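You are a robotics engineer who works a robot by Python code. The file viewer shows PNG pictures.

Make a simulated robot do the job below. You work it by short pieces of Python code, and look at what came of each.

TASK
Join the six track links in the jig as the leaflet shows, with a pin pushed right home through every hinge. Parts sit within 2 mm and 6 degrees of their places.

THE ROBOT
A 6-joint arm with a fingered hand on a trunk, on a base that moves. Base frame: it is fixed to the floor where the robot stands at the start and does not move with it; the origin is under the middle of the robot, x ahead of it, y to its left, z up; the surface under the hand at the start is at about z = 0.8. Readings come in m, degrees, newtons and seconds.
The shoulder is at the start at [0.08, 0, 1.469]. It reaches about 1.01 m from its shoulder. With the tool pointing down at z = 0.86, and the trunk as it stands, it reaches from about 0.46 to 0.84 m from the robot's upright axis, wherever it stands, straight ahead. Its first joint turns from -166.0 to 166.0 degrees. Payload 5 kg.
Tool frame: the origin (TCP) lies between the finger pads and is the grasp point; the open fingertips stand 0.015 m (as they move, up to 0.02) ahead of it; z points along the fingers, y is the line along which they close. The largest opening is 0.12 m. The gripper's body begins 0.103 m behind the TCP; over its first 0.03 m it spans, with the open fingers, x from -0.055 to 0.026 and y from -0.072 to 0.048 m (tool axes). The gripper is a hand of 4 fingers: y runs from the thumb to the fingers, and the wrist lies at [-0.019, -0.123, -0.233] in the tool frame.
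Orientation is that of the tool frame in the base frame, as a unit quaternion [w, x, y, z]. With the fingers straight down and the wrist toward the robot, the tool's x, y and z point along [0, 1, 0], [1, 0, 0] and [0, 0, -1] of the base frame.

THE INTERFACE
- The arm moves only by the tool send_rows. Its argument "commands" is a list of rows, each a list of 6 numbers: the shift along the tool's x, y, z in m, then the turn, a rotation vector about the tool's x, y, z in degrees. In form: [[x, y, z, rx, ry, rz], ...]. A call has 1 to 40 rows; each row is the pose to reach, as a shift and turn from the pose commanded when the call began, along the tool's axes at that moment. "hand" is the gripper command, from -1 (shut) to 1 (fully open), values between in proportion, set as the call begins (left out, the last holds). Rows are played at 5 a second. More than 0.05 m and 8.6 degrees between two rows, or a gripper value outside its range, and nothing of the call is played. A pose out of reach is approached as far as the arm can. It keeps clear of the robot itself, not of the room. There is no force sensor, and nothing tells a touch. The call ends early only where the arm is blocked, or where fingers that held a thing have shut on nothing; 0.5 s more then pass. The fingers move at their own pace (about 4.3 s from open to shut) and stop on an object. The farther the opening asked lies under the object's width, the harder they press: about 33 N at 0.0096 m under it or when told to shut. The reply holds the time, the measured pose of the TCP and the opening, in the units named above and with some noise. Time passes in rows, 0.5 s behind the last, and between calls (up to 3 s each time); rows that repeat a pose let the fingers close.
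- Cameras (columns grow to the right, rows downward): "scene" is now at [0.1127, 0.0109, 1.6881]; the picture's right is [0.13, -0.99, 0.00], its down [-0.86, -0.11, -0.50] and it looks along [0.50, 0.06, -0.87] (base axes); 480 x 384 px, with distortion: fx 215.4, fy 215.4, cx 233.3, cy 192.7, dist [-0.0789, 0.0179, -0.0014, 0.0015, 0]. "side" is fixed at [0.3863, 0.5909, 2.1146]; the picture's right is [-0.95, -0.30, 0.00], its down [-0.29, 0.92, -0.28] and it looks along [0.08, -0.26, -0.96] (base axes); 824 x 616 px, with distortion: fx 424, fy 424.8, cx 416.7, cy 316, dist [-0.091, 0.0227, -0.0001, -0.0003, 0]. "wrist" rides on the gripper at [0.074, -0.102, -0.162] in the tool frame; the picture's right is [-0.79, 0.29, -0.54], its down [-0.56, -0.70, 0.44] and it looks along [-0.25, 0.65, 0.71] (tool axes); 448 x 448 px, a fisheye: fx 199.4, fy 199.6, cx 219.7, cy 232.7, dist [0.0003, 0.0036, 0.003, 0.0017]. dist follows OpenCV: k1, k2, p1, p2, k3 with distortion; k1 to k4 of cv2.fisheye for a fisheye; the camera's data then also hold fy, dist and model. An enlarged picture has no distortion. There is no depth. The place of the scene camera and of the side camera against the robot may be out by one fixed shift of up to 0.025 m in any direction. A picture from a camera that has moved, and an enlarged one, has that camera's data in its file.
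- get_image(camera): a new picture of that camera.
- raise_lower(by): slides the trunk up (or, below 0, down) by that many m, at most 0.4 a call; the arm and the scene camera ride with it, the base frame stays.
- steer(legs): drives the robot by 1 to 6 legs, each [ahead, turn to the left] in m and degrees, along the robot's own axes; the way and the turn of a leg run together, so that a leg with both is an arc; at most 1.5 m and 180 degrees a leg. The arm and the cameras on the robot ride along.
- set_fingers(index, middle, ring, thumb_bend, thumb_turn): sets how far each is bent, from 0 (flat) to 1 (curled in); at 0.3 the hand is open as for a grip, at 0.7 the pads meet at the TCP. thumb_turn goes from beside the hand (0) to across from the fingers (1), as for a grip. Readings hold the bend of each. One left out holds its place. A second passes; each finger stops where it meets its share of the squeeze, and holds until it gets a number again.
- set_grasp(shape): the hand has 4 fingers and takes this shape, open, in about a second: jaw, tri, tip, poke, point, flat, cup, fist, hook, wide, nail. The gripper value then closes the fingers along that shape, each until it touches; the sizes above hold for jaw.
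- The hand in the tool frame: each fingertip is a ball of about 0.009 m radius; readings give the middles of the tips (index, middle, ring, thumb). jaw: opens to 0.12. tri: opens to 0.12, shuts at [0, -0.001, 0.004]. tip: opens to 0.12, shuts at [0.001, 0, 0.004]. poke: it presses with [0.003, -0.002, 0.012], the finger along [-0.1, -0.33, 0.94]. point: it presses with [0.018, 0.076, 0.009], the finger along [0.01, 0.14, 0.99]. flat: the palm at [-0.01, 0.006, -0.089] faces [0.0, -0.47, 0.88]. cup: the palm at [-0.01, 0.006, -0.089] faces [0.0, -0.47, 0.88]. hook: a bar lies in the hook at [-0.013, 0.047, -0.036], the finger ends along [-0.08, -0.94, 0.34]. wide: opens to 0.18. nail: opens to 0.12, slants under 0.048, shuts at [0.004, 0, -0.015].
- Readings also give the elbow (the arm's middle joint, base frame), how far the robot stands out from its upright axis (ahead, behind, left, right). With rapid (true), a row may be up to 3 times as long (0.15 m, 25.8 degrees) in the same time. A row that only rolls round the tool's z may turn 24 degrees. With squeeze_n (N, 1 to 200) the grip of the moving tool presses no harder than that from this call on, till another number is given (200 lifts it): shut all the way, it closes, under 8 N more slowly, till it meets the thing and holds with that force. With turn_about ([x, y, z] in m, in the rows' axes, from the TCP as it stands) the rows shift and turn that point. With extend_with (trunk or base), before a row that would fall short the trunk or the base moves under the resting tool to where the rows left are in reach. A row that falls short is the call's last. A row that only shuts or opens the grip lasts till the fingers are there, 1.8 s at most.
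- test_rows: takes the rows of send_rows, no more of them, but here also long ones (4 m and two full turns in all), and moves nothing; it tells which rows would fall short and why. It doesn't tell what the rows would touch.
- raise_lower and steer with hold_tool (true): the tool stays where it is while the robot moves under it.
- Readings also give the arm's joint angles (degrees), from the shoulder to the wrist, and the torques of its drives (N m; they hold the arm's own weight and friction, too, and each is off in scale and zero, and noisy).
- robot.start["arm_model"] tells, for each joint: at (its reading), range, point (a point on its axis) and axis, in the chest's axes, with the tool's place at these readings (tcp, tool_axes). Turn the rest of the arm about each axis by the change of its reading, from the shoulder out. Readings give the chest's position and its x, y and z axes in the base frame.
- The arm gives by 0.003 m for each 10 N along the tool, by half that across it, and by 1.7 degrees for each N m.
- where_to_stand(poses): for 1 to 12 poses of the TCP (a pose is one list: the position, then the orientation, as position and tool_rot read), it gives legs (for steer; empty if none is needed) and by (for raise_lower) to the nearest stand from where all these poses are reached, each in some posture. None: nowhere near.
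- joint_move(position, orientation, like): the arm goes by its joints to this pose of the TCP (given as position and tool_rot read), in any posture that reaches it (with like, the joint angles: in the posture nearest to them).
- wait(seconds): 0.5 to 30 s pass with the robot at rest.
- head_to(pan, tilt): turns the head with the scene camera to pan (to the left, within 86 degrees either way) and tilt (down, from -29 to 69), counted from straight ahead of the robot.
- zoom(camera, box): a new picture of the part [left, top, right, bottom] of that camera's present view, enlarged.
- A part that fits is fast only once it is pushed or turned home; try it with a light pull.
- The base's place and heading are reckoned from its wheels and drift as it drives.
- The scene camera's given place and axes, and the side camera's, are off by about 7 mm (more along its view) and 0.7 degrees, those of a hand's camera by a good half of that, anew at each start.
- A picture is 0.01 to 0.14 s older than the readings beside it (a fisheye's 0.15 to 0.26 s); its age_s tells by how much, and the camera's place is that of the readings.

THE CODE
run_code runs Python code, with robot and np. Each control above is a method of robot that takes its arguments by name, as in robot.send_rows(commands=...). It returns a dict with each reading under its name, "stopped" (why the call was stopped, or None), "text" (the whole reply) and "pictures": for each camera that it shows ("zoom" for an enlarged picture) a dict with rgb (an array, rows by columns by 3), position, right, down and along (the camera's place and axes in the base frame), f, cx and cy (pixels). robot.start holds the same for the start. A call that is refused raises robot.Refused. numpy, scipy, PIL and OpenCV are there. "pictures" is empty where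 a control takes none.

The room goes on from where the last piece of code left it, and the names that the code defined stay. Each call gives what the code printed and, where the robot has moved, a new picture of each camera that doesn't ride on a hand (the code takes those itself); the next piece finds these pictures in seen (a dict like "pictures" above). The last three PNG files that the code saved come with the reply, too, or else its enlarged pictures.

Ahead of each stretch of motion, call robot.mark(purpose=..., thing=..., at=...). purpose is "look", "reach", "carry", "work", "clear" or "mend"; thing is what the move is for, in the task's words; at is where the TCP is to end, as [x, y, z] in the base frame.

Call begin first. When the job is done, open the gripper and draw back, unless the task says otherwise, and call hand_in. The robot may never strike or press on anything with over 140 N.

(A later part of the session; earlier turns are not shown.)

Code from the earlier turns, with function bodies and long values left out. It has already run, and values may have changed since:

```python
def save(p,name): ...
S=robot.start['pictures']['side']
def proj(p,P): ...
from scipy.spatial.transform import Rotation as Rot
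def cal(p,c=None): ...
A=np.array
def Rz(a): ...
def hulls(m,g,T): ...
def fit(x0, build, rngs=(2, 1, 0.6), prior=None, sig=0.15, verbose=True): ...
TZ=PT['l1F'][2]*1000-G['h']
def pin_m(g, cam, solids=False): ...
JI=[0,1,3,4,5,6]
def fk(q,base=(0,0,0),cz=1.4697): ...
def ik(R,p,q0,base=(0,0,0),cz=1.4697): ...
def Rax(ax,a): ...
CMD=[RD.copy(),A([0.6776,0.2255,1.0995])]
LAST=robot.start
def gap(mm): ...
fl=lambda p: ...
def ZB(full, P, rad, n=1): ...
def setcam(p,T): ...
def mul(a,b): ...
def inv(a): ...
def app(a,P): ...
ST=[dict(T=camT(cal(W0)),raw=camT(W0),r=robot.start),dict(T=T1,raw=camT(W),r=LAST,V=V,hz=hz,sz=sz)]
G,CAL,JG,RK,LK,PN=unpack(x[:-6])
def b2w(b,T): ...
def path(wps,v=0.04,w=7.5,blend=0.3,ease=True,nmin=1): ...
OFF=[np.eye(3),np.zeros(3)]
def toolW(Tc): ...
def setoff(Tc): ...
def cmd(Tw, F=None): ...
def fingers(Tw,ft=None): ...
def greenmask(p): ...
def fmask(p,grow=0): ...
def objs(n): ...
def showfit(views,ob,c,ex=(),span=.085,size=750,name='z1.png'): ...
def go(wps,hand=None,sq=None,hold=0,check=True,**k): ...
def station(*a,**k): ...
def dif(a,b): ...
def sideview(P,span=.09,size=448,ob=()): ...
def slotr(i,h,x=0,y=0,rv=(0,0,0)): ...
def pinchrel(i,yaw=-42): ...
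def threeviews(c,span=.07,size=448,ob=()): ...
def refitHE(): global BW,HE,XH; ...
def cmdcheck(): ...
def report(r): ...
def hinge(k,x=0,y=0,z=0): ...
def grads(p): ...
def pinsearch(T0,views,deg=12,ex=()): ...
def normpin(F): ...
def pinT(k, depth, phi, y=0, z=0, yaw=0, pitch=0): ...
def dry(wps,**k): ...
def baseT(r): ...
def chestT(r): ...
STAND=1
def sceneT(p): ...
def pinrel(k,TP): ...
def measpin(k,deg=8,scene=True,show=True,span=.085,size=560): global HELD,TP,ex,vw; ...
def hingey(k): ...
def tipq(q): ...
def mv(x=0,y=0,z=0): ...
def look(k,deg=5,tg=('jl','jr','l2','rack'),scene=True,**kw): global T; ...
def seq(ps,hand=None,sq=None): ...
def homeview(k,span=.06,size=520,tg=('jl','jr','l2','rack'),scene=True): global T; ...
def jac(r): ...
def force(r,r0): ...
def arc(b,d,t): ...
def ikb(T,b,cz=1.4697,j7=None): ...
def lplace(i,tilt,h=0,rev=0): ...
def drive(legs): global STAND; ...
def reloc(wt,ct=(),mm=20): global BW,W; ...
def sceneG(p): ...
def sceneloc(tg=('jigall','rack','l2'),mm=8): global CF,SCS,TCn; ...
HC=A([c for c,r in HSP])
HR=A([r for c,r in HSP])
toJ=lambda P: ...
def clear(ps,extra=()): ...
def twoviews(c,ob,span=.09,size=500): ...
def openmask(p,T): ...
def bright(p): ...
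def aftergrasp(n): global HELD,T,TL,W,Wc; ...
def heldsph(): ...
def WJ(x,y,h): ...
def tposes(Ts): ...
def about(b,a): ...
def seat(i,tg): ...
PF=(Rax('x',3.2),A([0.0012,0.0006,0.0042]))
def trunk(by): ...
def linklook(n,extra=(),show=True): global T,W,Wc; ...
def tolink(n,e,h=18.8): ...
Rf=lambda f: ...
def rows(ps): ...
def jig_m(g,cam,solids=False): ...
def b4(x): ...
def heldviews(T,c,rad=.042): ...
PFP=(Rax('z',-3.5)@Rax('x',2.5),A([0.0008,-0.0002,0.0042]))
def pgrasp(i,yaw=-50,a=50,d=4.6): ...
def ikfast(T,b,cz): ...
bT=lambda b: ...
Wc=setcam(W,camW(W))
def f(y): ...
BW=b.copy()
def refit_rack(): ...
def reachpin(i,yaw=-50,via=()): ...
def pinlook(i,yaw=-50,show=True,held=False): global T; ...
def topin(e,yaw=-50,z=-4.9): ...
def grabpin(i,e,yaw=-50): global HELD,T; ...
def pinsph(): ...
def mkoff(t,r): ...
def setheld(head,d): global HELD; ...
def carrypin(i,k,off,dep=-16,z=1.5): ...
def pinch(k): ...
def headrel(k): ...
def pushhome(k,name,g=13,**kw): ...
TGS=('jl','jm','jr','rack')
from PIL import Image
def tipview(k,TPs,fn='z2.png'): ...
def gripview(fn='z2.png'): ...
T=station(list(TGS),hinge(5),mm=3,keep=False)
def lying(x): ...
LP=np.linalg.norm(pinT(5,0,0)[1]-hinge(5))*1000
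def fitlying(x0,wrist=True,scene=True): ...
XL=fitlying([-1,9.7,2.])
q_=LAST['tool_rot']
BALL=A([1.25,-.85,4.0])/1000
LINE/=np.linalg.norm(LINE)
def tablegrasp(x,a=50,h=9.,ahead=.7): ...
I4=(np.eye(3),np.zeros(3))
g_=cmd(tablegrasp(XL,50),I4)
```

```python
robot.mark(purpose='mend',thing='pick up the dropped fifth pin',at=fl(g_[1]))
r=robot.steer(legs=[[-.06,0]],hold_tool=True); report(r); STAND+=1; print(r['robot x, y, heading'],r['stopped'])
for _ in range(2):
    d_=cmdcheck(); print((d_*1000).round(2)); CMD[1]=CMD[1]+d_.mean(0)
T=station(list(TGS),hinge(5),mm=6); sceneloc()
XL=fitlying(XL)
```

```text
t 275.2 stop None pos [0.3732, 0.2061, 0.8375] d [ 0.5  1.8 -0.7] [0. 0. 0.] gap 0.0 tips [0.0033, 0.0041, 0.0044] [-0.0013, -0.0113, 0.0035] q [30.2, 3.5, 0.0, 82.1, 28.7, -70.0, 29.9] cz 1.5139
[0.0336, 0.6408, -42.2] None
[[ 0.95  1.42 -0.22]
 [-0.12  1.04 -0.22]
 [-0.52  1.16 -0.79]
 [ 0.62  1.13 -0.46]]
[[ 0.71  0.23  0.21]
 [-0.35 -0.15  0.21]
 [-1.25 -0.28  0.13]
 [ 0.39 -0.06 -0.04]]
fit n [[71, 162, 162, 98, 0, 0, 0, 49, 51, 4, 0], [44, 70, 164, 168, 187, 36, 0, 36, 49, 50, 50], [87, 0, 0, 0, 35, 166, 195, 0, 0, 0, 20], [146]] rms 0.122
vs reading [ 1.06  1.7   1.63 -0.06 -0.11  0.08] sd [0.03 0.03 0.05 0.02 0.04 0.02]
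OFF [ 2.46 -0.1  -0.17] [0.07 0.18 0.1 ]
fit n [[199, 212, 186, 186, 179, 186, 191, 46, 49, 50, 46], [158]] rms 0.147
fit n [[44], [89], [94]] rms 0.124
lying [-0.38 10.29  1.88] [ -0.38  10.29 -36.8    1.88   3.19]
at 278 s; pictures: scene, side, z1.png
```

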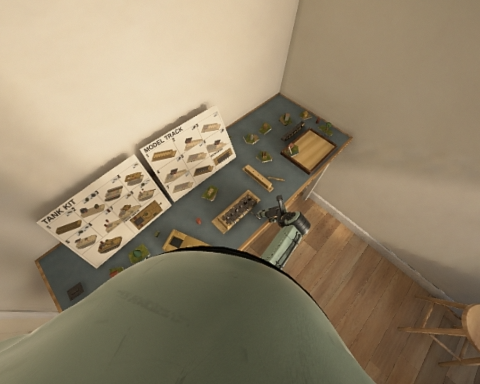

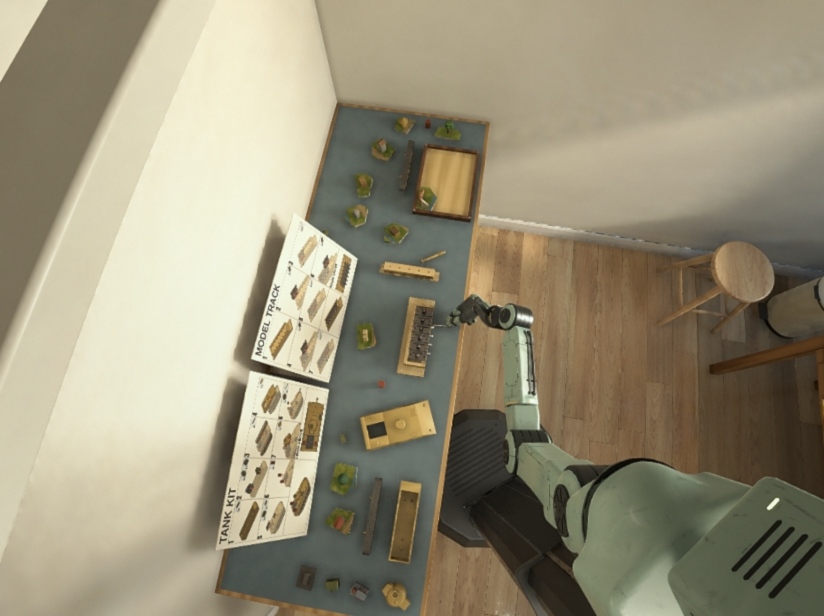

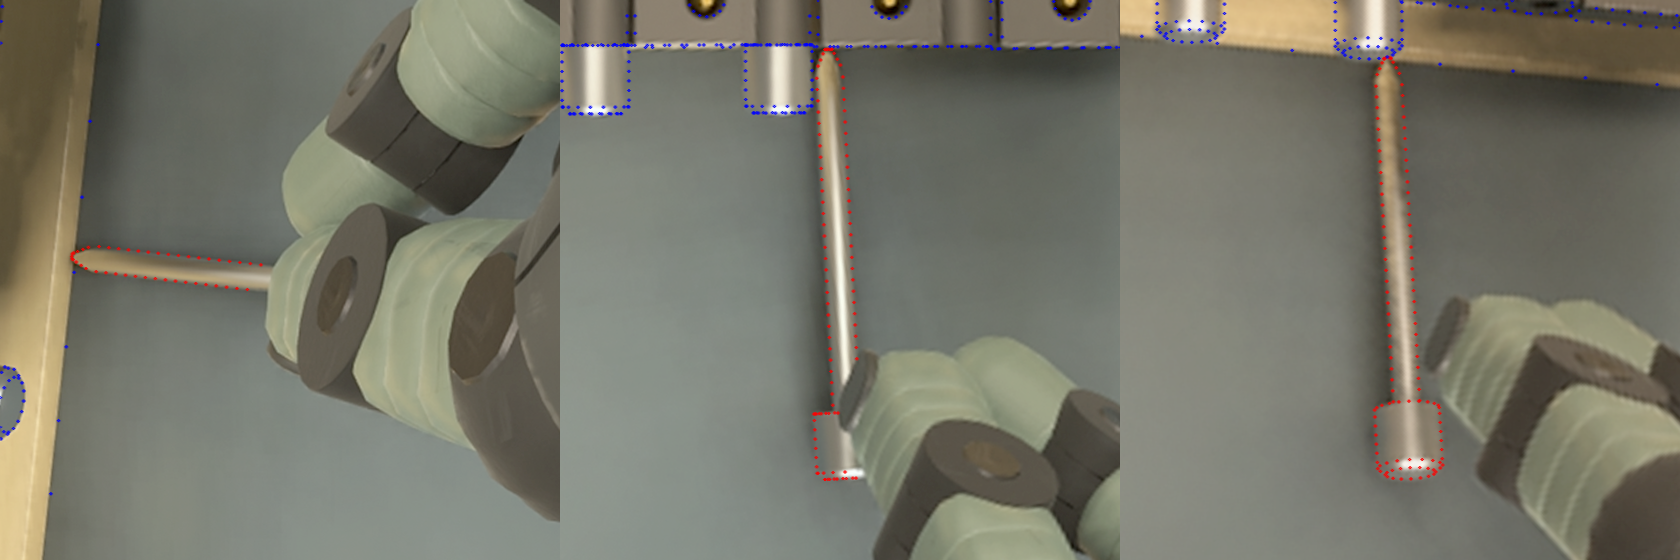

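```python
OFF[:]=mkoff([2.8,-.6,.4],[0,.4,.15])
g_=cmd(tablegrasp(XL,50,17),I4); wp=[(g_[0],g_[1]+[0,0,.012]),g_]; kw=dict(v=[.012,.006],w=6,blend=.4)
dry(wp,**kw); clear(path(wp,**kw))
go(wp,hand=gap(19),hold=2,**kw)
def tablelook(scene=True):
    global T,XL
    T=station(list(TGS),app(lying(XL),[0,0,-.005]),mm=4)
    if scene: sceneloc()
    XL=fitlying(XL,scene=scene); Tp=lying(XL); ft=A(LAST['fingertips']); Rj=Rz(JG[3]+XL[2]); c=app(Tp,[0,0,-.0052]); c[2]=TZ/1000
    e=Rj.T@(app(toolW(T),BALL)-c)*1000
    print('ball mid',e.round(1),'index',(Rj.T@(app(toolW(T),ft[0])-c)*1000).round(1),'thumb',(Rj.T@(app(toolW(T),ft[3])-c)*1000).round(1),LAST['joint torques']); return e
e=tablelook()
```

```text
n 10 min [ 27. -11.  84.  28. -68.   4.] max [ 30.   2.  90.  36. -32.  29.] end [ 27. -11.  87.  36. -32.   4.] err 0.0
{'table': (5, 2)}
t 280.2 stop None pos [0.3629, 0.2146, 0.8174] d [ 0.  -0.6 -0.7] [ 0.2  -0.08  0.02] gap 0.0212 tips [0.0017, 0.0201, 0.0055] [-0.0005, -0.0193, 0.0035] q [26.4, -10.9, 0.0, 87.2, 35.5, -32.1, 4.5] cz 1.5139
fit n [[87, 194, 186, 65, 0, 0, 0, 46, 49, 0, 0], [40, 99, 187, 176, 145, 55, 0, 50, 50, 45, 17], [60, 0, 0, 0, 82, 145, 167, 0, 0, 0, 52], [145]] rms 0.132
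vs reading [ 1.29  1.76  1.3  -0.07 -0.1   0.13] sd [0.04 0.03 0.07 0.02 0.03 0.02]
OFF [ 2.45  0.34 -0.42] [ 0.24  0.1  -0.09]
fit n [[201, 209, 188, 185, 183, 181, 191, 49, 48, 42, 46], [161]] rms 0.148
fit n [[71], [123], [97]] rms 0.114
lying [-0.23 10.68  2.29] [ -0.23  10.68 -36.8    2.29   3.19]
ball mid [-1.   1.  16.2] index [ -1.9 -20.   15.8] thumb [-0.8 19.5 15.1] [-0.63, 6.93, -0.09, 9.85, 0.57, 1.27, 0.06]
at 280 s; pictures: scene, side, z1.png
```

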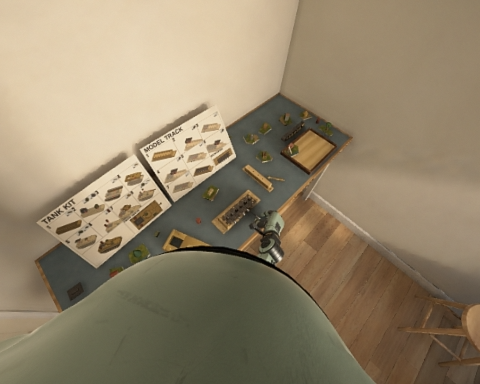

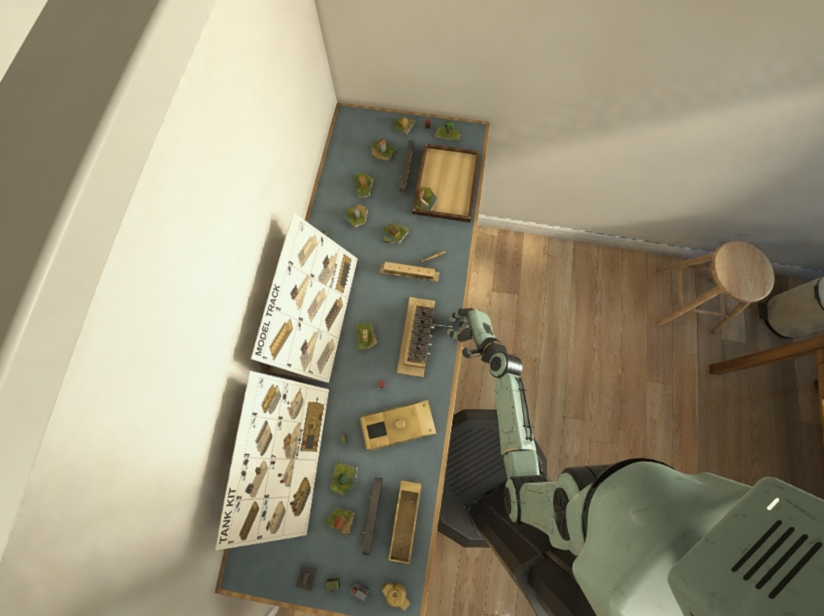

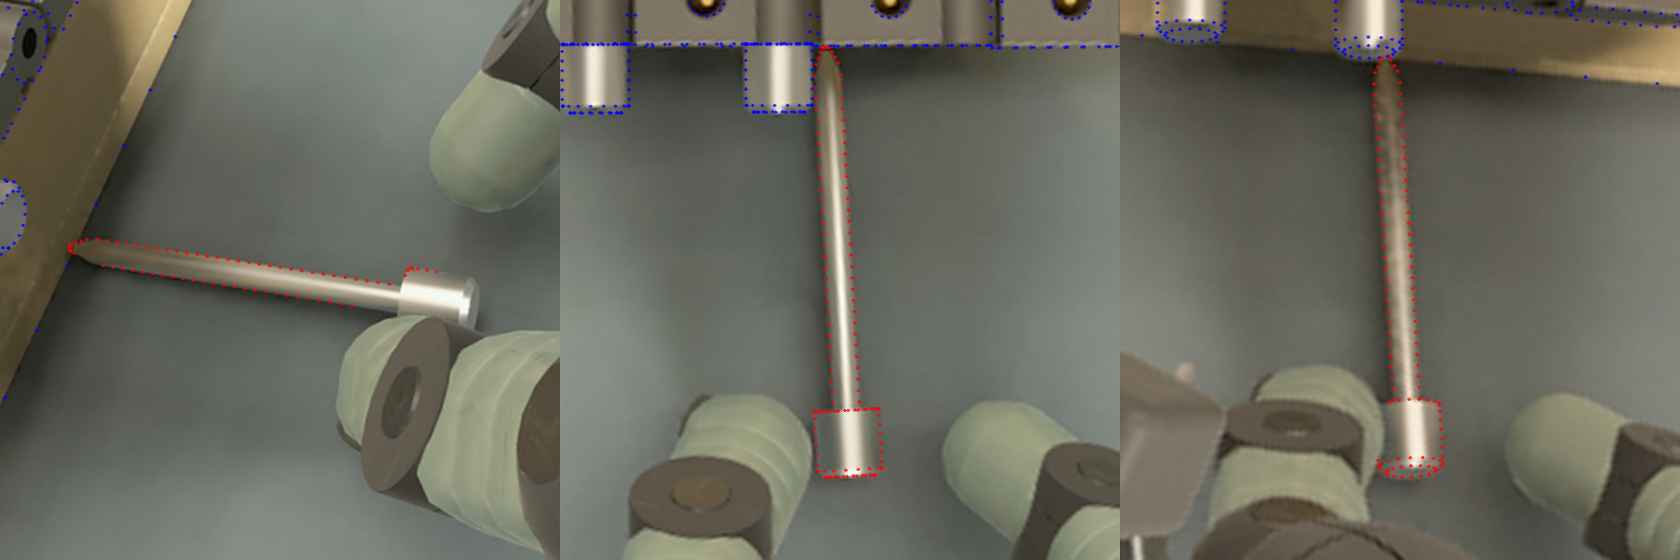

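```python
r_free=LAST
go([mv(.9,-.1,-6.5)],v=.002,hold=2)
e=tablelook(); print(force(LAST,r_free))
```

```text
t 282.0 stop None pos [0.3632, 0.215, 0.815] d [-0.6 -0.3  3.4] [ 0.35 -0.22 -0.04] gap 0.0226 tips [0.0017, 0.0201, 0.0055] [0.0021, -0.0194, 0.0033] q [26.5, -10.6, 0.0, 86.3, 36.2, -31.8, 3.8] cz 1.5147
fit n [[87, 200, 181, 57, 0, 0, 0, 49, 49, 0, 0], [39, 114, 192, 177, 144, 52, 0, 51, 51, 47, 16], [62, 0, 0, 0, 81, 137, 159, 0, 0, 0, 53], [145]] rms 0.132
vs reading [ 2.09  1.23  1.43 -0.1  -0.   -0.02] sd [0.05 0.03 0.07 0.02 0.03 0.02]
OFF [1.26 0.21 2.95] [ 0.37 -0.02 -0.09]
fit n [[200, 210, 186, 185, 182, 186, 188, 49, 46, 45, 44], [162]] rms 0.148
fit n [[82], [121], [102]] rms 0.119
lying [-0.27 10.69  2.36] [ -0.27  10.69 -36.8    2.36   3.19]
ball mid [-1.2  1.1 13.1] index [ -2.1 -19.9  12.7] thumb [ 0.9 19.5 13.8] [-1.45, 5.36, 0.05, 5.86, -0.1, 0.75, -0.25]
[  3.6  -3.7 -10.3]
at 282 s; pictures: scene, side, z1.png
```

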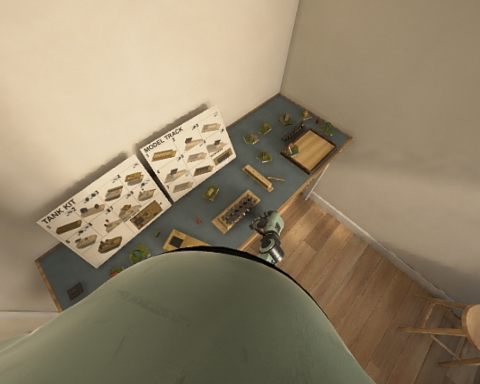

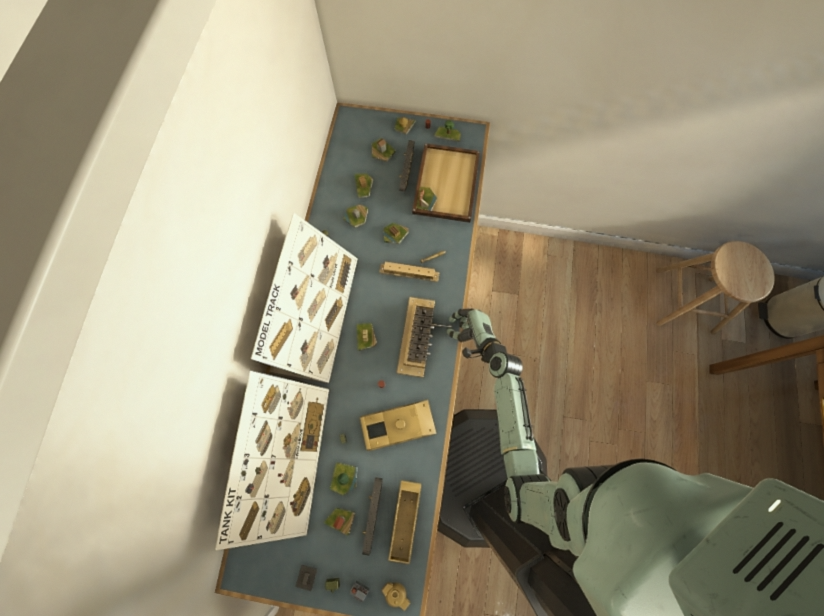

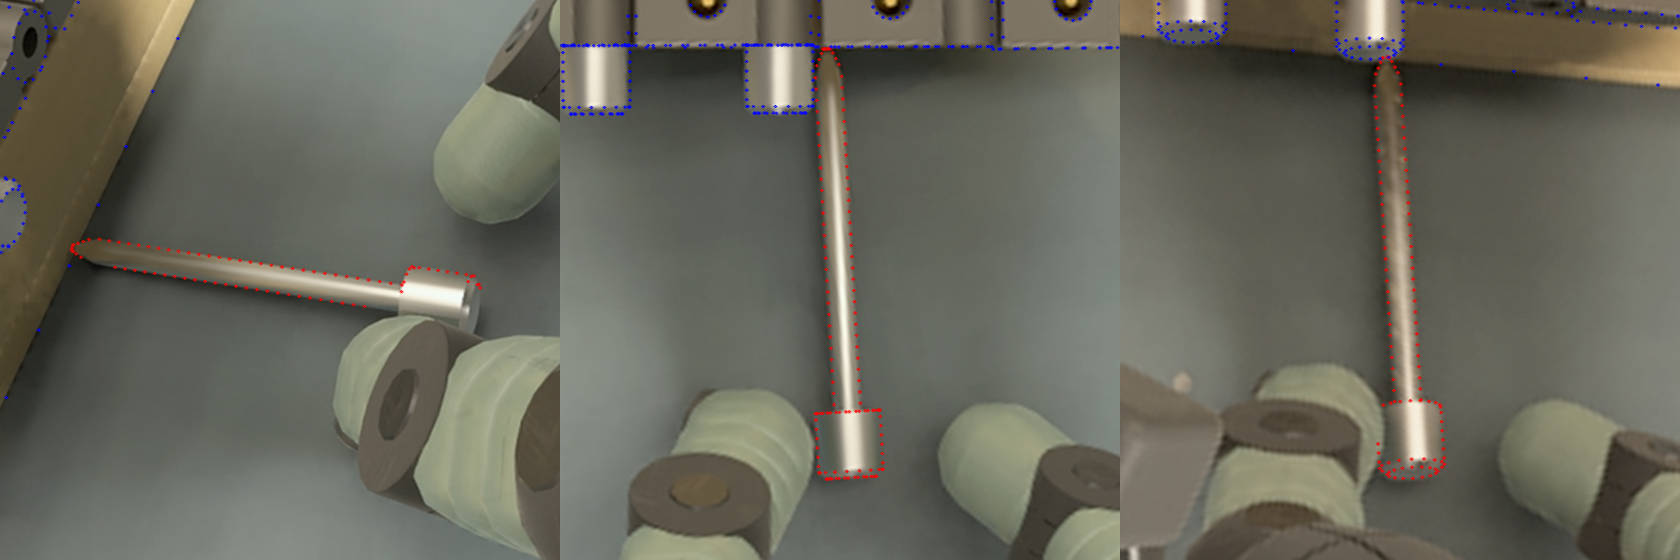

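```python
Tw=toolW(T); ft=A(LAST['fingertips']); c=app(Tw,BALL)
hz=ZB(Wc,c,.035,3); sz=ZB(cal(S),c,.06,3); cz=ZB(CF,c,.05,3); VV=[(hz,setcam(hz,T)),(sz,cal(sz)),(cz,setcam(cz,TCn))]
import cv2
def ballview(P,rs,fn='z1.png'):
    out=[]
    for p,q in VV:
        im=np.ascontiguousarray(np.clip(p['rgb'],0,255).astype(np.uint8)); uc=proj(q,c[None])[0]
        s=np.linalg.norm(proj(q,(c+A(q['right'])*.001)[None])[0]-uc); k=600/(70*s)
        M=A([[k,0,300-k*uc[0]],[0,k,300-k*uc[1]]]); im=cv2.warpAffine(im,M,(600,600),flags=cv2.INTER_CUBIC)
        for X,r_ in zip(P,rs):
            u=proj(q,X[None])[0]; rr=np.linalg.norm(proj(q,(X+A(q['right'])*r_)[None])[0]-u)*k; u=M@np.r_[u,1]
            cv2.circle(im,(int(u[0]*16),int(u[1]*16)),int(rr*16),(0,0,255),1,cv2.LINE_AA,4)
        out.append(im)
    Image.fromarray(np.concatenate(out,1)).save(fn)
ballview([app(Tw,ft[0]),app(Tw,ft[3])],[.009,.009])
save(sideview(c+[-.03,0,0],.16,800,[]),'z2.png')
```

```text
at 282 s; pictures: z1.png, z2.png
```

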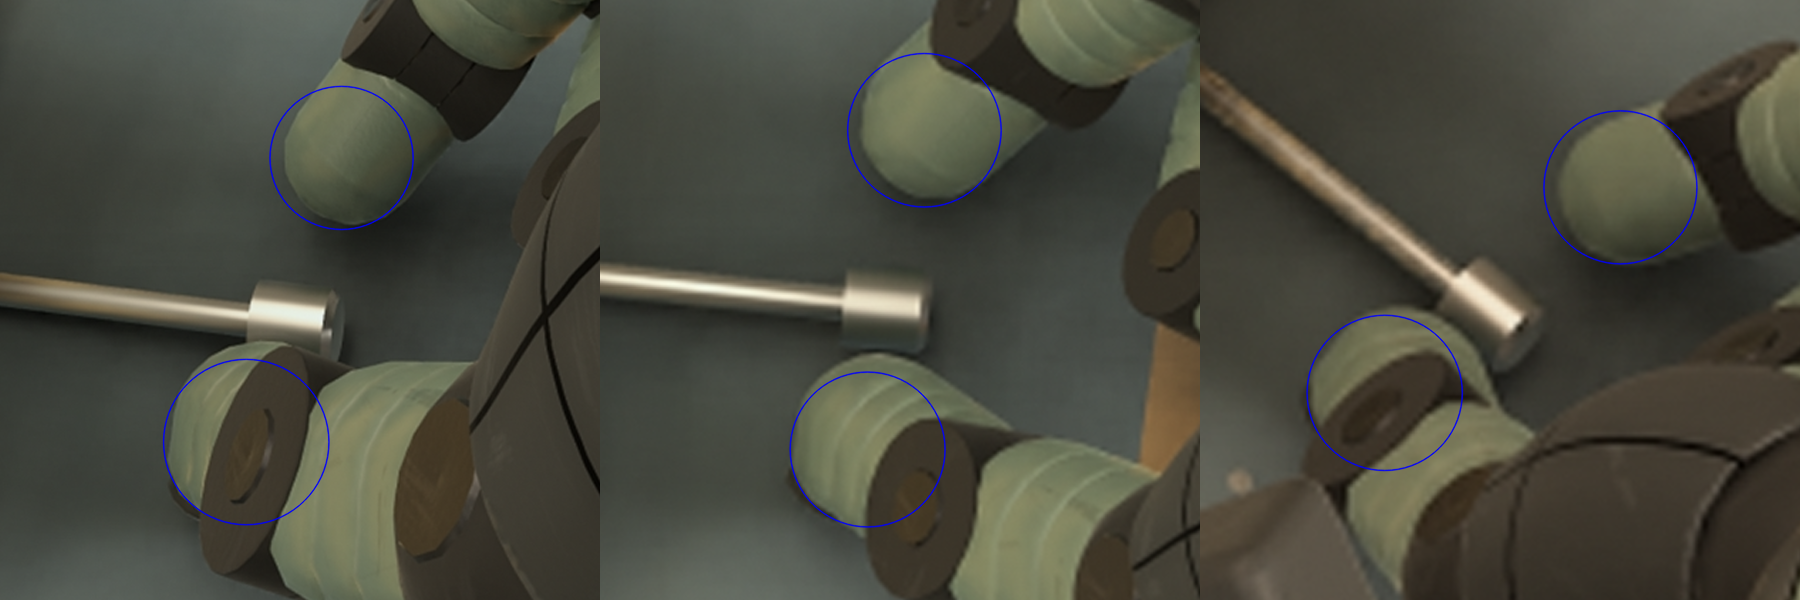

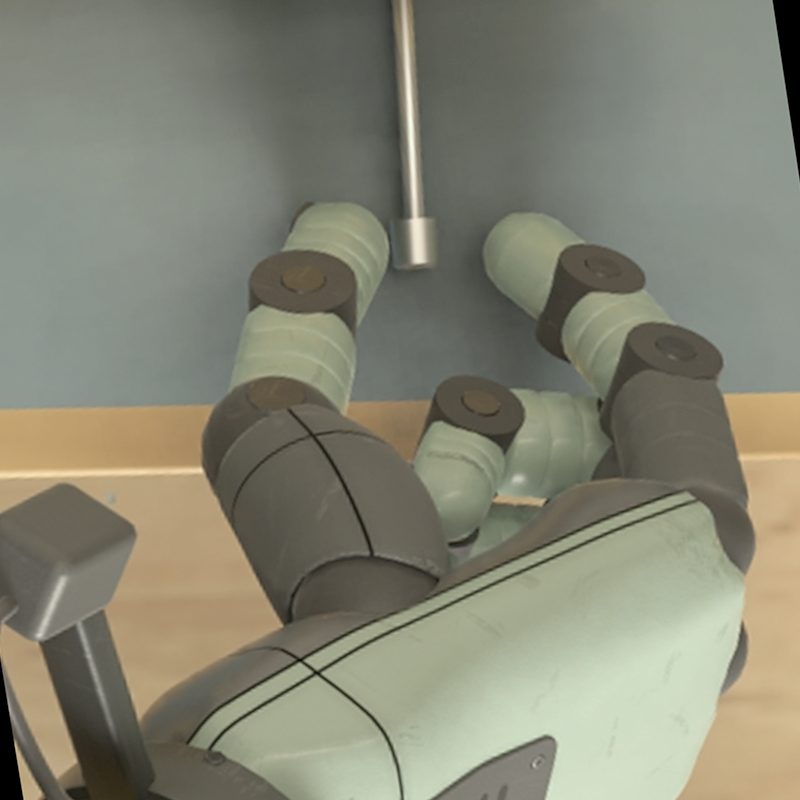

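```python
def jacP(r,Pt):
    q=A(r['joint angles']); f=lambda q:Rz(-JG[3])@app(fk(q,base=r['robot x, y, heading']),Pt)
    return A([(f(q+np.eye(7)[j]*.1)-f(q))/np.radians(.1) for j in JI])
d=(A(LAST['joint torques'])-A(r_free['joint torques']))[JI]; w=1/A([.4,.5,.4,.08,.06,.06])
Tw=toolW(T)
for dx in (10,0,-10,-20,-30,-40,-50):
    row=[]
    for dy in (40,25,10,0,-10,-25,-40):
        P=c+Rz(JG[3])@A([dx,dy,0])/1000; P[2]=TZ/1000; J=jacP(LAST,app(inv(Tw),P)); F,res,_,_=np.linalg.lstsq(J*w[:,None],d*w,rcond=None); row.append(f'{res[0]:5.1f}')
    print(dx,row,F.round(1))
for s in ST[-60:]:
    p_=Rz(-JG[3])@(mul(toolW(s['T']),PF)[1]-hinge(5))*1000
    if -60<p_[0]<-5 and abs(p_[2])<6: print(p_.round(1),s['r']['joint torques'])
print(LAST['fingertips'],LAST['bend'])
```

```text
10 ['  2.5', '  1.5', '  1.8', '  2.7', '  4.3', '  8.1', ' 13.5'] [  3.7  -5.2 -10.3]
0 ['  1.9', '  1.1', '  1.7', '  3.0', '  5.0', '  9.6', ' 15.9'] [  3.5  -5.4 -10.7]
-10 ['  1.8', '  1.3', '  2.3', '  4.0', '  6.5', ' 11.9', ' 19.3'] [  3.2  -5.6 -11. ]
-20 ['  2.3', '  2.1', '  3.7', '  5.8', '  8.9', ' 15.2', ' 23.6'] [  2.9  -5.8 -11.3]
-30 ['  3.6', '  3.8', '  6.0', '  8.6', ' 12.2', ' 19.5', ' 29.1'] [  2.5  -6.  -11.5]
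-40 ['  5.7', '  6.4', '  9.2', ' 12.4', ' 16.6', ' 25.0', ' 35.8'] [  2.1  -6.2 -11.7]
-50 ['  8.7', ' 10.0', ' 13.6', ' 17.3', ' 22.2', ' 31.8', ' 43.7'] [  1.7  -6.3 -11.8]
[-54.4  81.3  -1. ] [-0.26, 4.68, 0.03, 9.36, 1.03, 0.7, -0.09]
[-12.8  82.9  -2.4] [-0.42, 4.53, -0.02, 8.83, 0.92, 0.79, -0.08]
[-16.4  82.7  -2. ] [-2.03, 5.98, 0.19, 9.42, 1.95, 0.71, 0.08]
[-54.2  55.7   1.1] [0.03, 6.58, 0.32, 9.14, 1.0, 0.67, -0.1]
[-11.4  56.6  -3. ] [-0.1, 6.39, -0.14, 9.48, 0.86, 0.83, -0.12]
[-16.7  55.1  -0.5] [-2.82, 7.56, 0.14, 9.27, 2.17, 0.76, 0.05]
[-54.4  28.3  -1.8] [0.02, 7.89, 0.01, 9.3, 1.13, 0.61, -0.11]
[-13.   27.8  -2.3] [-0.55, 7.51, 0.09, 8.73, 0.97, 0.73, -0.11]
[-15.8  26.6  -1.8] [-2.36, 8.18, 0.14, 9.54, 2.04, 0.51, -0.02]
[-54.    1.2  -1.1] [-1.94, 10.17, -0.03, 8.92, 1.92, 0.47, 0.01]
[-55.4  -0.3  -0.9] [-0.5, 9.35, -0.01, 9.49, 1.04, 0.59, -0.05]
[-54.    0.3  -1. ] [-1.2, 9.45, 0.03, 9.12, 1.46, 0.52, -0.04]
[-55.1  -1.6  -0.1] [-0.48, 9.47, -0.09, 9.29, 1.02, 0.63, -0.05]
[-53.1  -2.5  -2.5] [-0.29, 12.72, 0.03, 9.36, 0.98, 0.63, -0.07]
[[0.0017, 0.0201, 0.0055], [-0.0104, -0.0044, -0.0555], [-0.0333, -0.0081, -0.0651], [0.0021, -0.0194, 0.0033]] [0.62, 0.93, 0.95, 0.63, 1.0]
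at 282 s; pictures: none, as the robot has not moved
```

```python
NP=A([.003,0,-.010])
def nailpose(x,s,h,P=NP):
    # tool straight down, +x toward the pin's tip; tool point P over the pin s mm from the head's top, h mm over the table
    yaw=JG[3]+x[2]; R=Rz(yaw)@A([[1,0,0],[0,-1,0],[0,0,-1.]])@Rax('z',3.)
    c=app(lying(x),[0,0,-s/1000]); c[2]=(TZ+h)/1000; return R,c-R@P
OFF[:]=mkoff([2.5,0,-.2],[.15,.2,0])
g_=cmd(nailpose(XL,12,36),I4); print(g_[0].T@Rz(JG[3]+XL[2]+BW[5])[:,0])
wp=[mv(0,0,12),g_]; kw=dict(v=[.006,.02],w=7,blend=.4)
dry(wp,**kw); clear(path(wp,**kw)[2:])
print(robot.test_rows(commands=rows(path(wp+[cmd(nailpose(XL,5,6),I4)],v=.01,w=7)))['text'])
for phi in (0,-10,-20,-30):
    R0,_=nailpose([0,0,0],5,39); R=Rz(JG[3])@Rax('x',phi)@Rz(-JG[3])@R0; t_=cmd((R,hinge(5,-65)-R@NP),I4)
    print(phi); dry([g_,t_]); clear([t_]); print(robot.test_rows(commands=rows(path([g_,t_])))['text'].split('\n')[0])
```

```text
[ 0.9986 -0.0523  0.0025]
n 10 min [  4. -11.  86. -23. -59.   3.] max [ 27.  -4.  94.  37. -31.  41.] end [  4.  -4.  93. -23. -59.  41.] err 0.0
{'table': (9, 2)}
every row is in reach
fingertips at the last pose, as now bent (base frame): [[0.369, 0.196, 0.79], [0.352, 0.218, 0.85], [0.33, 0.218, 0.86], [0.363, 0.234, 0.792]]
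0
n 8 min [  5. -11.  87. -23. -59.   8.] max [ 25.  -4.  94.  30. -32.  42.] end [  6.  -4.  93. -23. -59.  42.] err 0.0
{'table': (15, 2)}
every row is in reach
-10
n 9 min [  2. -11.  87. -36. -57.   8.] max [ 25.  -5.  94.  30. -32.  53.] end [  2.  -8.  92. -36. -50.  53.] err 0.0
{'table': (11, 2)}
every row is in reach
-20
n 10 min [ -1. -11.  87. -53. -56.   8.] max [ 25.  -5.  94.  30. -32.  71.] end [ -1. -10.  89. -53. -44.  71.] err 0.0
{'table': (8, 2)}
every row is in reach
-30
n 12 min [ -5. -11.  83. -75. -54.   8.] max [ 25.  -6.  94.  30. -32.  93.] end [ -5. -11.  83. -75. -42.  93.] err 0.0
{'table': (5, 2)}
every row is in reach
at 282 s; pictures: scene, side
```

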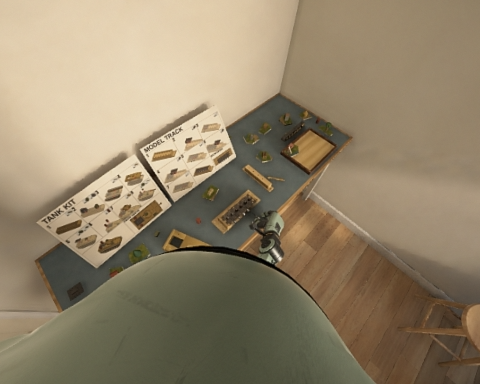

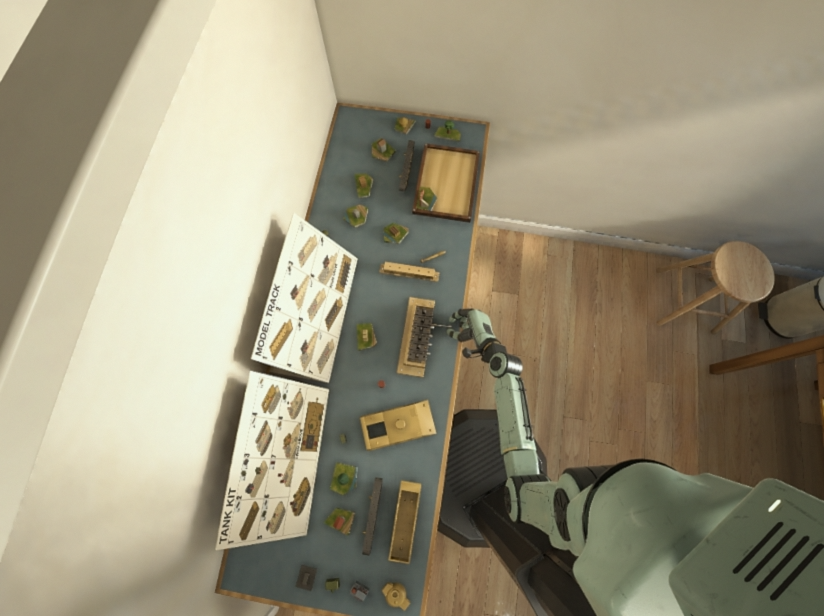

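```python
g_=cmd(nailpose(XL,8,40),I4); wp=[mv(0,0,12),g_]
robot.mark(purpose='mend',thing='pick up the dropped fifth pin',at=fl(cmd(nailpose(XL,8,9),I4)[1]))
go(wp,**kw)
r=robot.set_grasp(shape='nail'); report(r); print(r['fingertips'],r['bend'])
seq([mv(0,0,-z) for z in np.linspace(.5,8,18)],hand=gap(21))
print(LAST['fingertips'],LAST['bend'],LAST['finger_gap'])
e=tablelook()
```

```text
t 284.5 stop None pos [0.3671, 0.2167, 0.8302] d [-0.   0.8  0.9] [ 0.02  0.27 -0.09] gap 0.0229 tips [0.0017, 0.0201, 0.0055] [0.0001, -0.0203, 0.0027] q [4.4, -4.5, 0.0, 93.9, -23.1, -59.4, 40.4] cz 1.5142
t 285.4 stop None pos [0.3681, 0.2166, 0.83] d [1.  0.7 0.7] [ 0.02  0.27 -0.09] gap 0.1142 tips [0.0009, 0.068, 0.0029] [-0.0007, -0.0685, 0.0029] q [4.4, -4.4, 0.0, 93.8, -23.0, -59.3, 40.4] cz 1.5142
[[0.0009, 0.068, 0.0029], [-0.0104, -0.0044, -0.0555], [-0.0333, -0.0081, -0.0651], [-0.0007, -0.0685, 0.0029]] [0.3, 0.93, 0.95, 0.33, 0.97]
t 291.5 stop None pos [0.3675, 0.2168, 0.8216] d [0.4 0.9 0.3] [ 0.02  0.27 -0.09] gap 0.0217 tips [0.0042, 0.0198, -0.0147] [0.0029, -0.0212, -0.0161] q [4.5, -4.3, 0.0, 92.2, -23.3, -58.0, 41.1] cz 1.5142
[[0.0042, 0.0198, -0.0147], [-0.0118, -0.0039, -0.0553], [-0.0333, -0.0081, -0.0651], [0.0029, -0.0212, -0.0161]] [0.72, 0.93, 0.95, 0.48, 1.0] 0.0217
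fit n [[54, 200, 184, 86, 3, 0, 0, 38, 36, 33, 0], [31, 103, 190, 210, 170, 93, 5, 39, 37, 24, 0], [48, 0, 0, 0, 96, 163, 159, 0, 0, 0, 13], [160]] rms 0.124
vs reading [ 2.18 -0.03 -1.1   0.04 -0.03  0.02] sd [0.03 0.03 0.08 0.02 0.03 0.01]
OFF [2.46 0.23 0.14] [-0.09  0.17 -0.  ]
fit n [[183, 210, 171, 122, 122, 170, 190, 47, 35, 27, 24], [161]] rms 0.146
fit n [[64], [53], [2]] rms 0.1
lying [-0.66 10.67  2.27] [ -0.66  10.67 -36.8    2.27   3.19]
ball mid [ 1.5  1.1 18.4] index [  3.4 -19.6  37.2] thumb [ 4.2 21.4 38.4] [-0.35, 10.77, -0.17, 9.57, -0.76, 1.23, 0.09]
at 292 s; pictures: scene, side, z1.png
```

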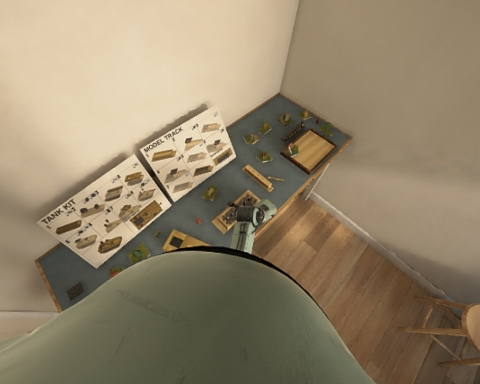

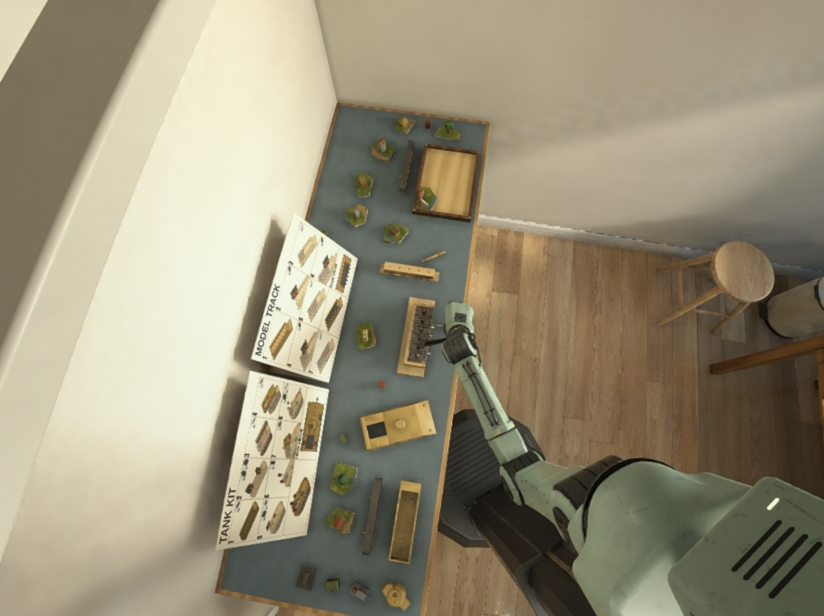

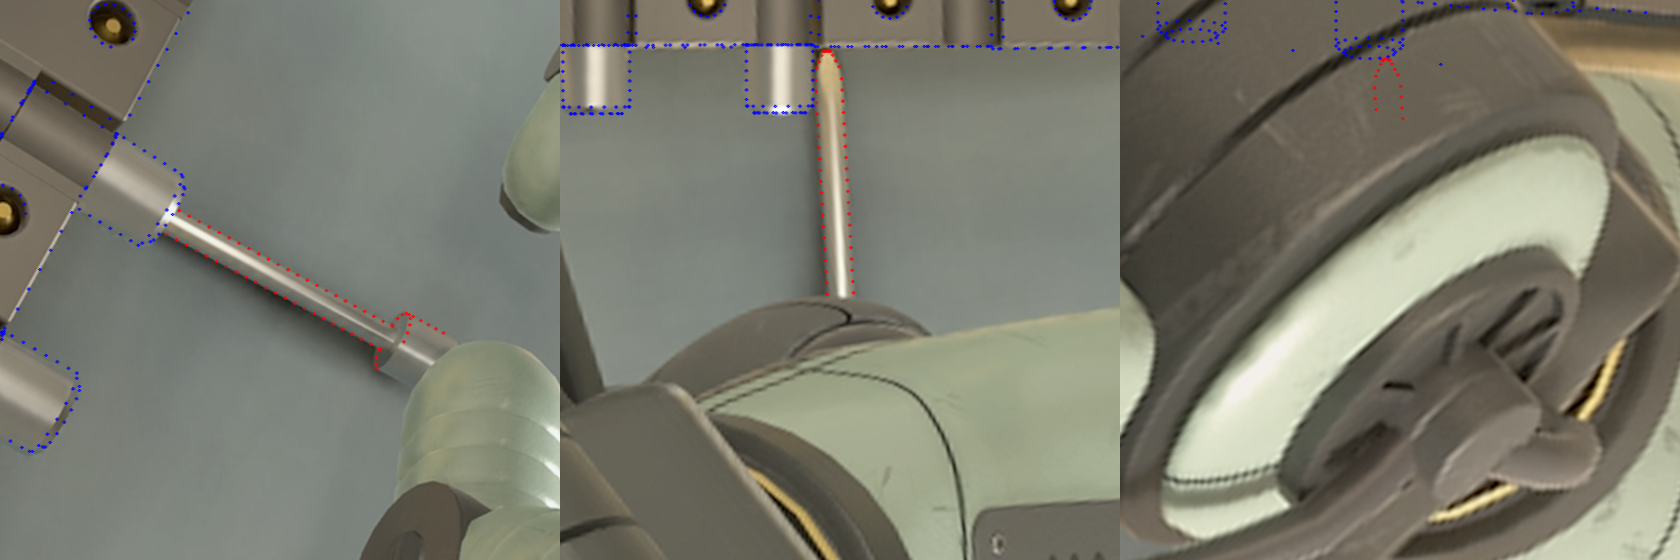

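```python
XL=A([-.27,10.68,2.3])
def nailview(fn='z1.png',rad=.035,g=1.3):
    ft=A(LAST['fingertips']); c=app(toolW(T),(ft[0]+ft[3])/2); hz=ZB(Wc,c,rad,3)
    Image.fromarray(np.clip(hz['rgb']*g,0,255).astype(np.uint8)).resize((900,900),Image.LANCZOS).save(fn)
nailview()
```

```text
at 292 s; pictures: z1.png
```

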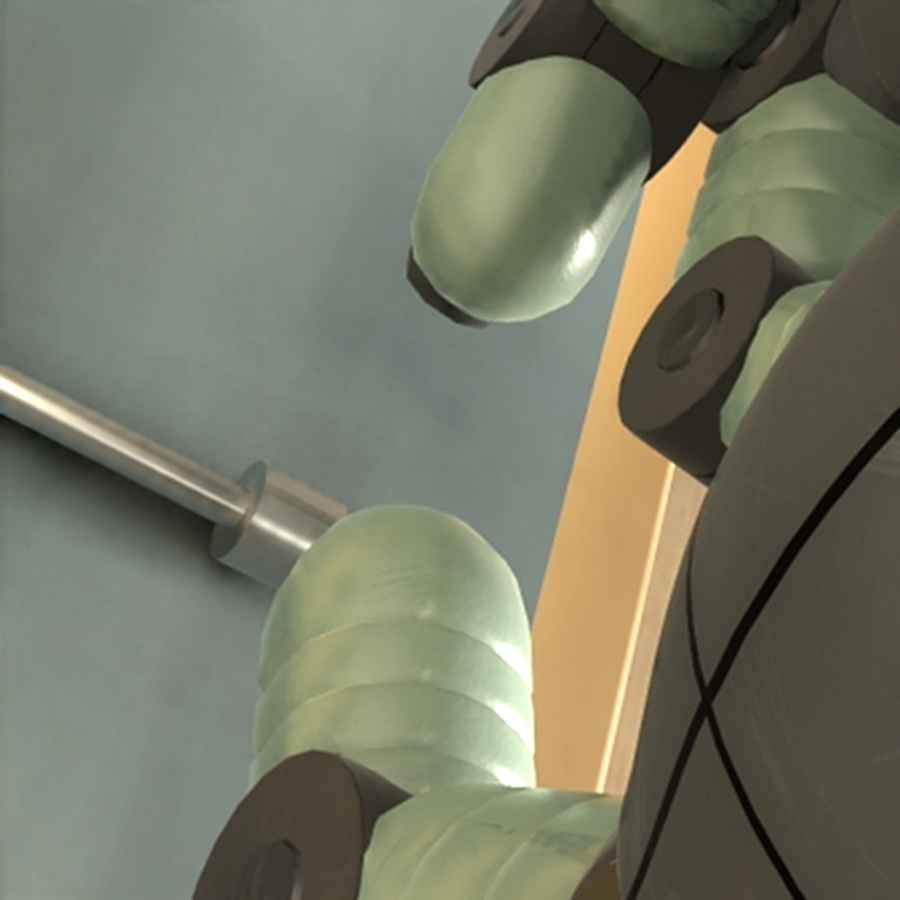

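```python
r_free=LAST
go([mv(-3.1,-.5,-14),mv(-3.1,-.5,-25.3)],v=[.007,.003],hold=2)
e=tablelook(scene=False); print(force(LAST,r_free)); nailview('z2.png')
```

```text
t 293.8 stop None pos [0.3636, 0.2153, 0.7968] d [-0.5  0.4  0.8] [ 0.03  0.16 -0.09] gap 0.0217 tips [0.0042, 0.0198, -0.0147] [0.0029, -0.0212, -0.0161] q [4.8, -3.8, 0.0, 87.4, -24.3, -53.9, 42.8] cz 1.5142
fit n [[28, 177, 179, 100, 5, 0, 0, 39, 33, 38, 0], [25, 67, 173, 189, 159, 99, 7, 39, 34, 15, 0], [40, 0, 0, 2, 105, 159, 158, 0, 0, 0, 16], [153]] rms 0.118
vs reading [ 2.61  1.69  0.83 -0.08 -0.02  0.13] sd [0.03 0.03 0.08 0.02 0.04 0.01]
OFF [ 2.85  0.91 -0.71] [-0.11  0.21 -0.05]
fit n [[72], [50]] rms 0.102
lying [-0.24 10.65  2.13] [ -0.24  10.65 -36.8    2.13   3.19]
ball mid [-1.5  1.1 -7.6] index [  0.5 -19.6  11.2] thumb [ 1.2 21.4 12.4] [-0.51, 10.19, 0.07, 9.73, -0.75, 1.11, 0.04]
[-0.4  1.1  1. ]
at 294 s; pictures: scene, side, z1.png, z2.png
```

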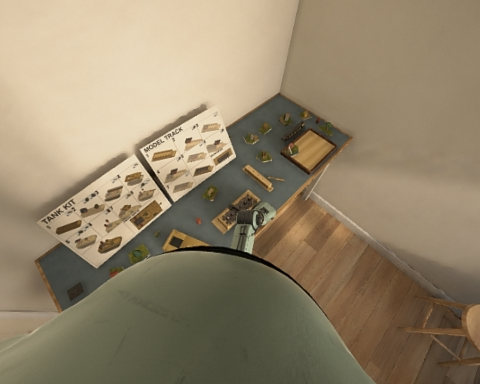

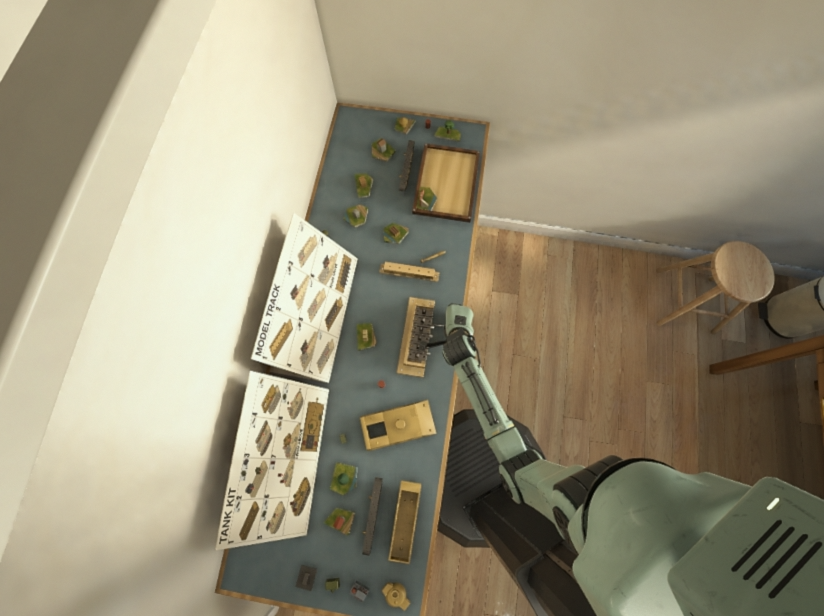

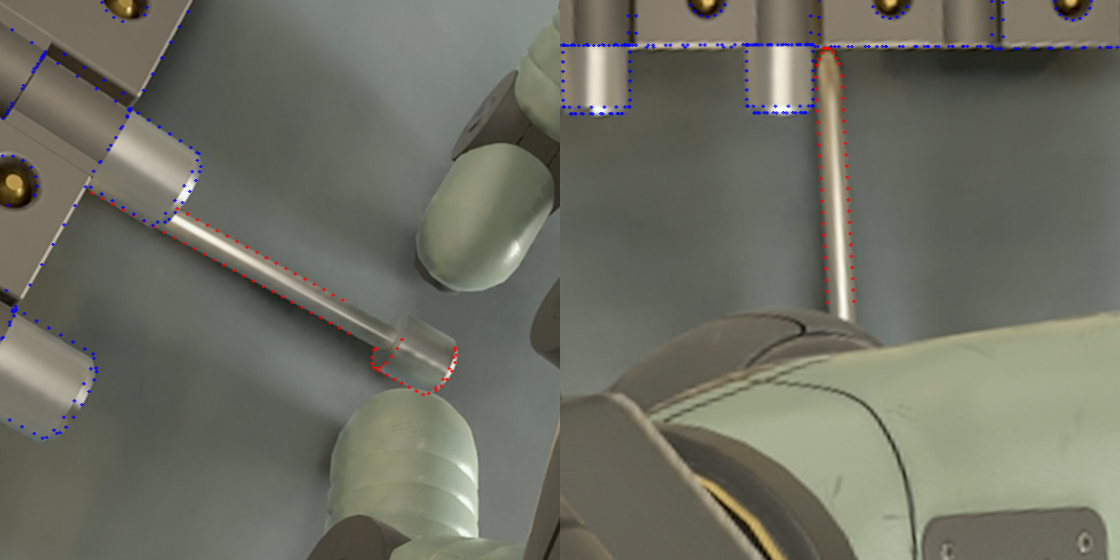

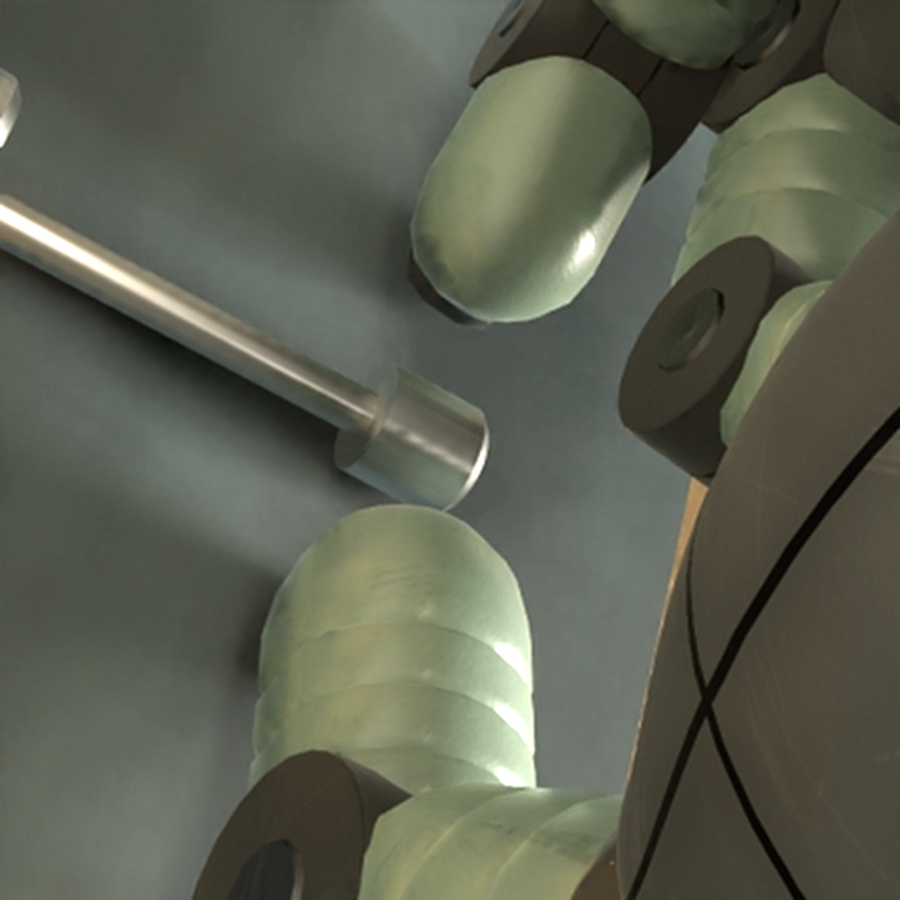

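```python
r_free=LAST
go([mv(-.2,-.7,-2.6)],v=.002,hold=2,ease=False)
e=tablelook(scene=False); print(force(LAST,r_free)); nailview('z2.png')
```

```text
t 294.7 stop None pos [0.3644, 0.2156, 0.7936] d [0.3 1.4 0.2] [-0.08  0.15 -0.09] gap 0.0218 tips [0.0042, 0.0198, -0.0147] [0.0029, -0.0212, -0.0161] q [5.0, -3.7, 0.0, 86.9, -24.4, -53.4, 42.9] cz 1.5142
fit n [[20, 166, 176, 101, 3, 0, 0, 39, 34, 35, 0], [22, 59, 172, 196, 162, 111, 11, 37, 36, 22, 0], [40, 0, 0, 3, 104, 166, 162, 0, 0, 0, 16], [154]] rms 0.118
vs reading [ 1.5   2.1   1.36  0.02 -0.06  0.03] sd [0.03 0.03 0.08 0.02 0.04 0.01]
OFF [ 2.55  0.81 -0.5 ] [-0.13  0.18 -0.05]
fit n [[71], [49]] rms 0.101
lying [-0.22 10.66  2.13] [ -0.22  10.66 -36.8    2.13   3.19]
ball mid [ -2.1   0.3 -10. ] index [ -0.1 -20.3   8.8] thumb [ 0.6 20.7 10. ] [-0.44, 9.09, -0.02, 9.3, -0.71, 0.94, -0.01]
[-0.3  0.5 -0.7]
at 295 s; pictures: scene, side, z1.png, z2.png
```

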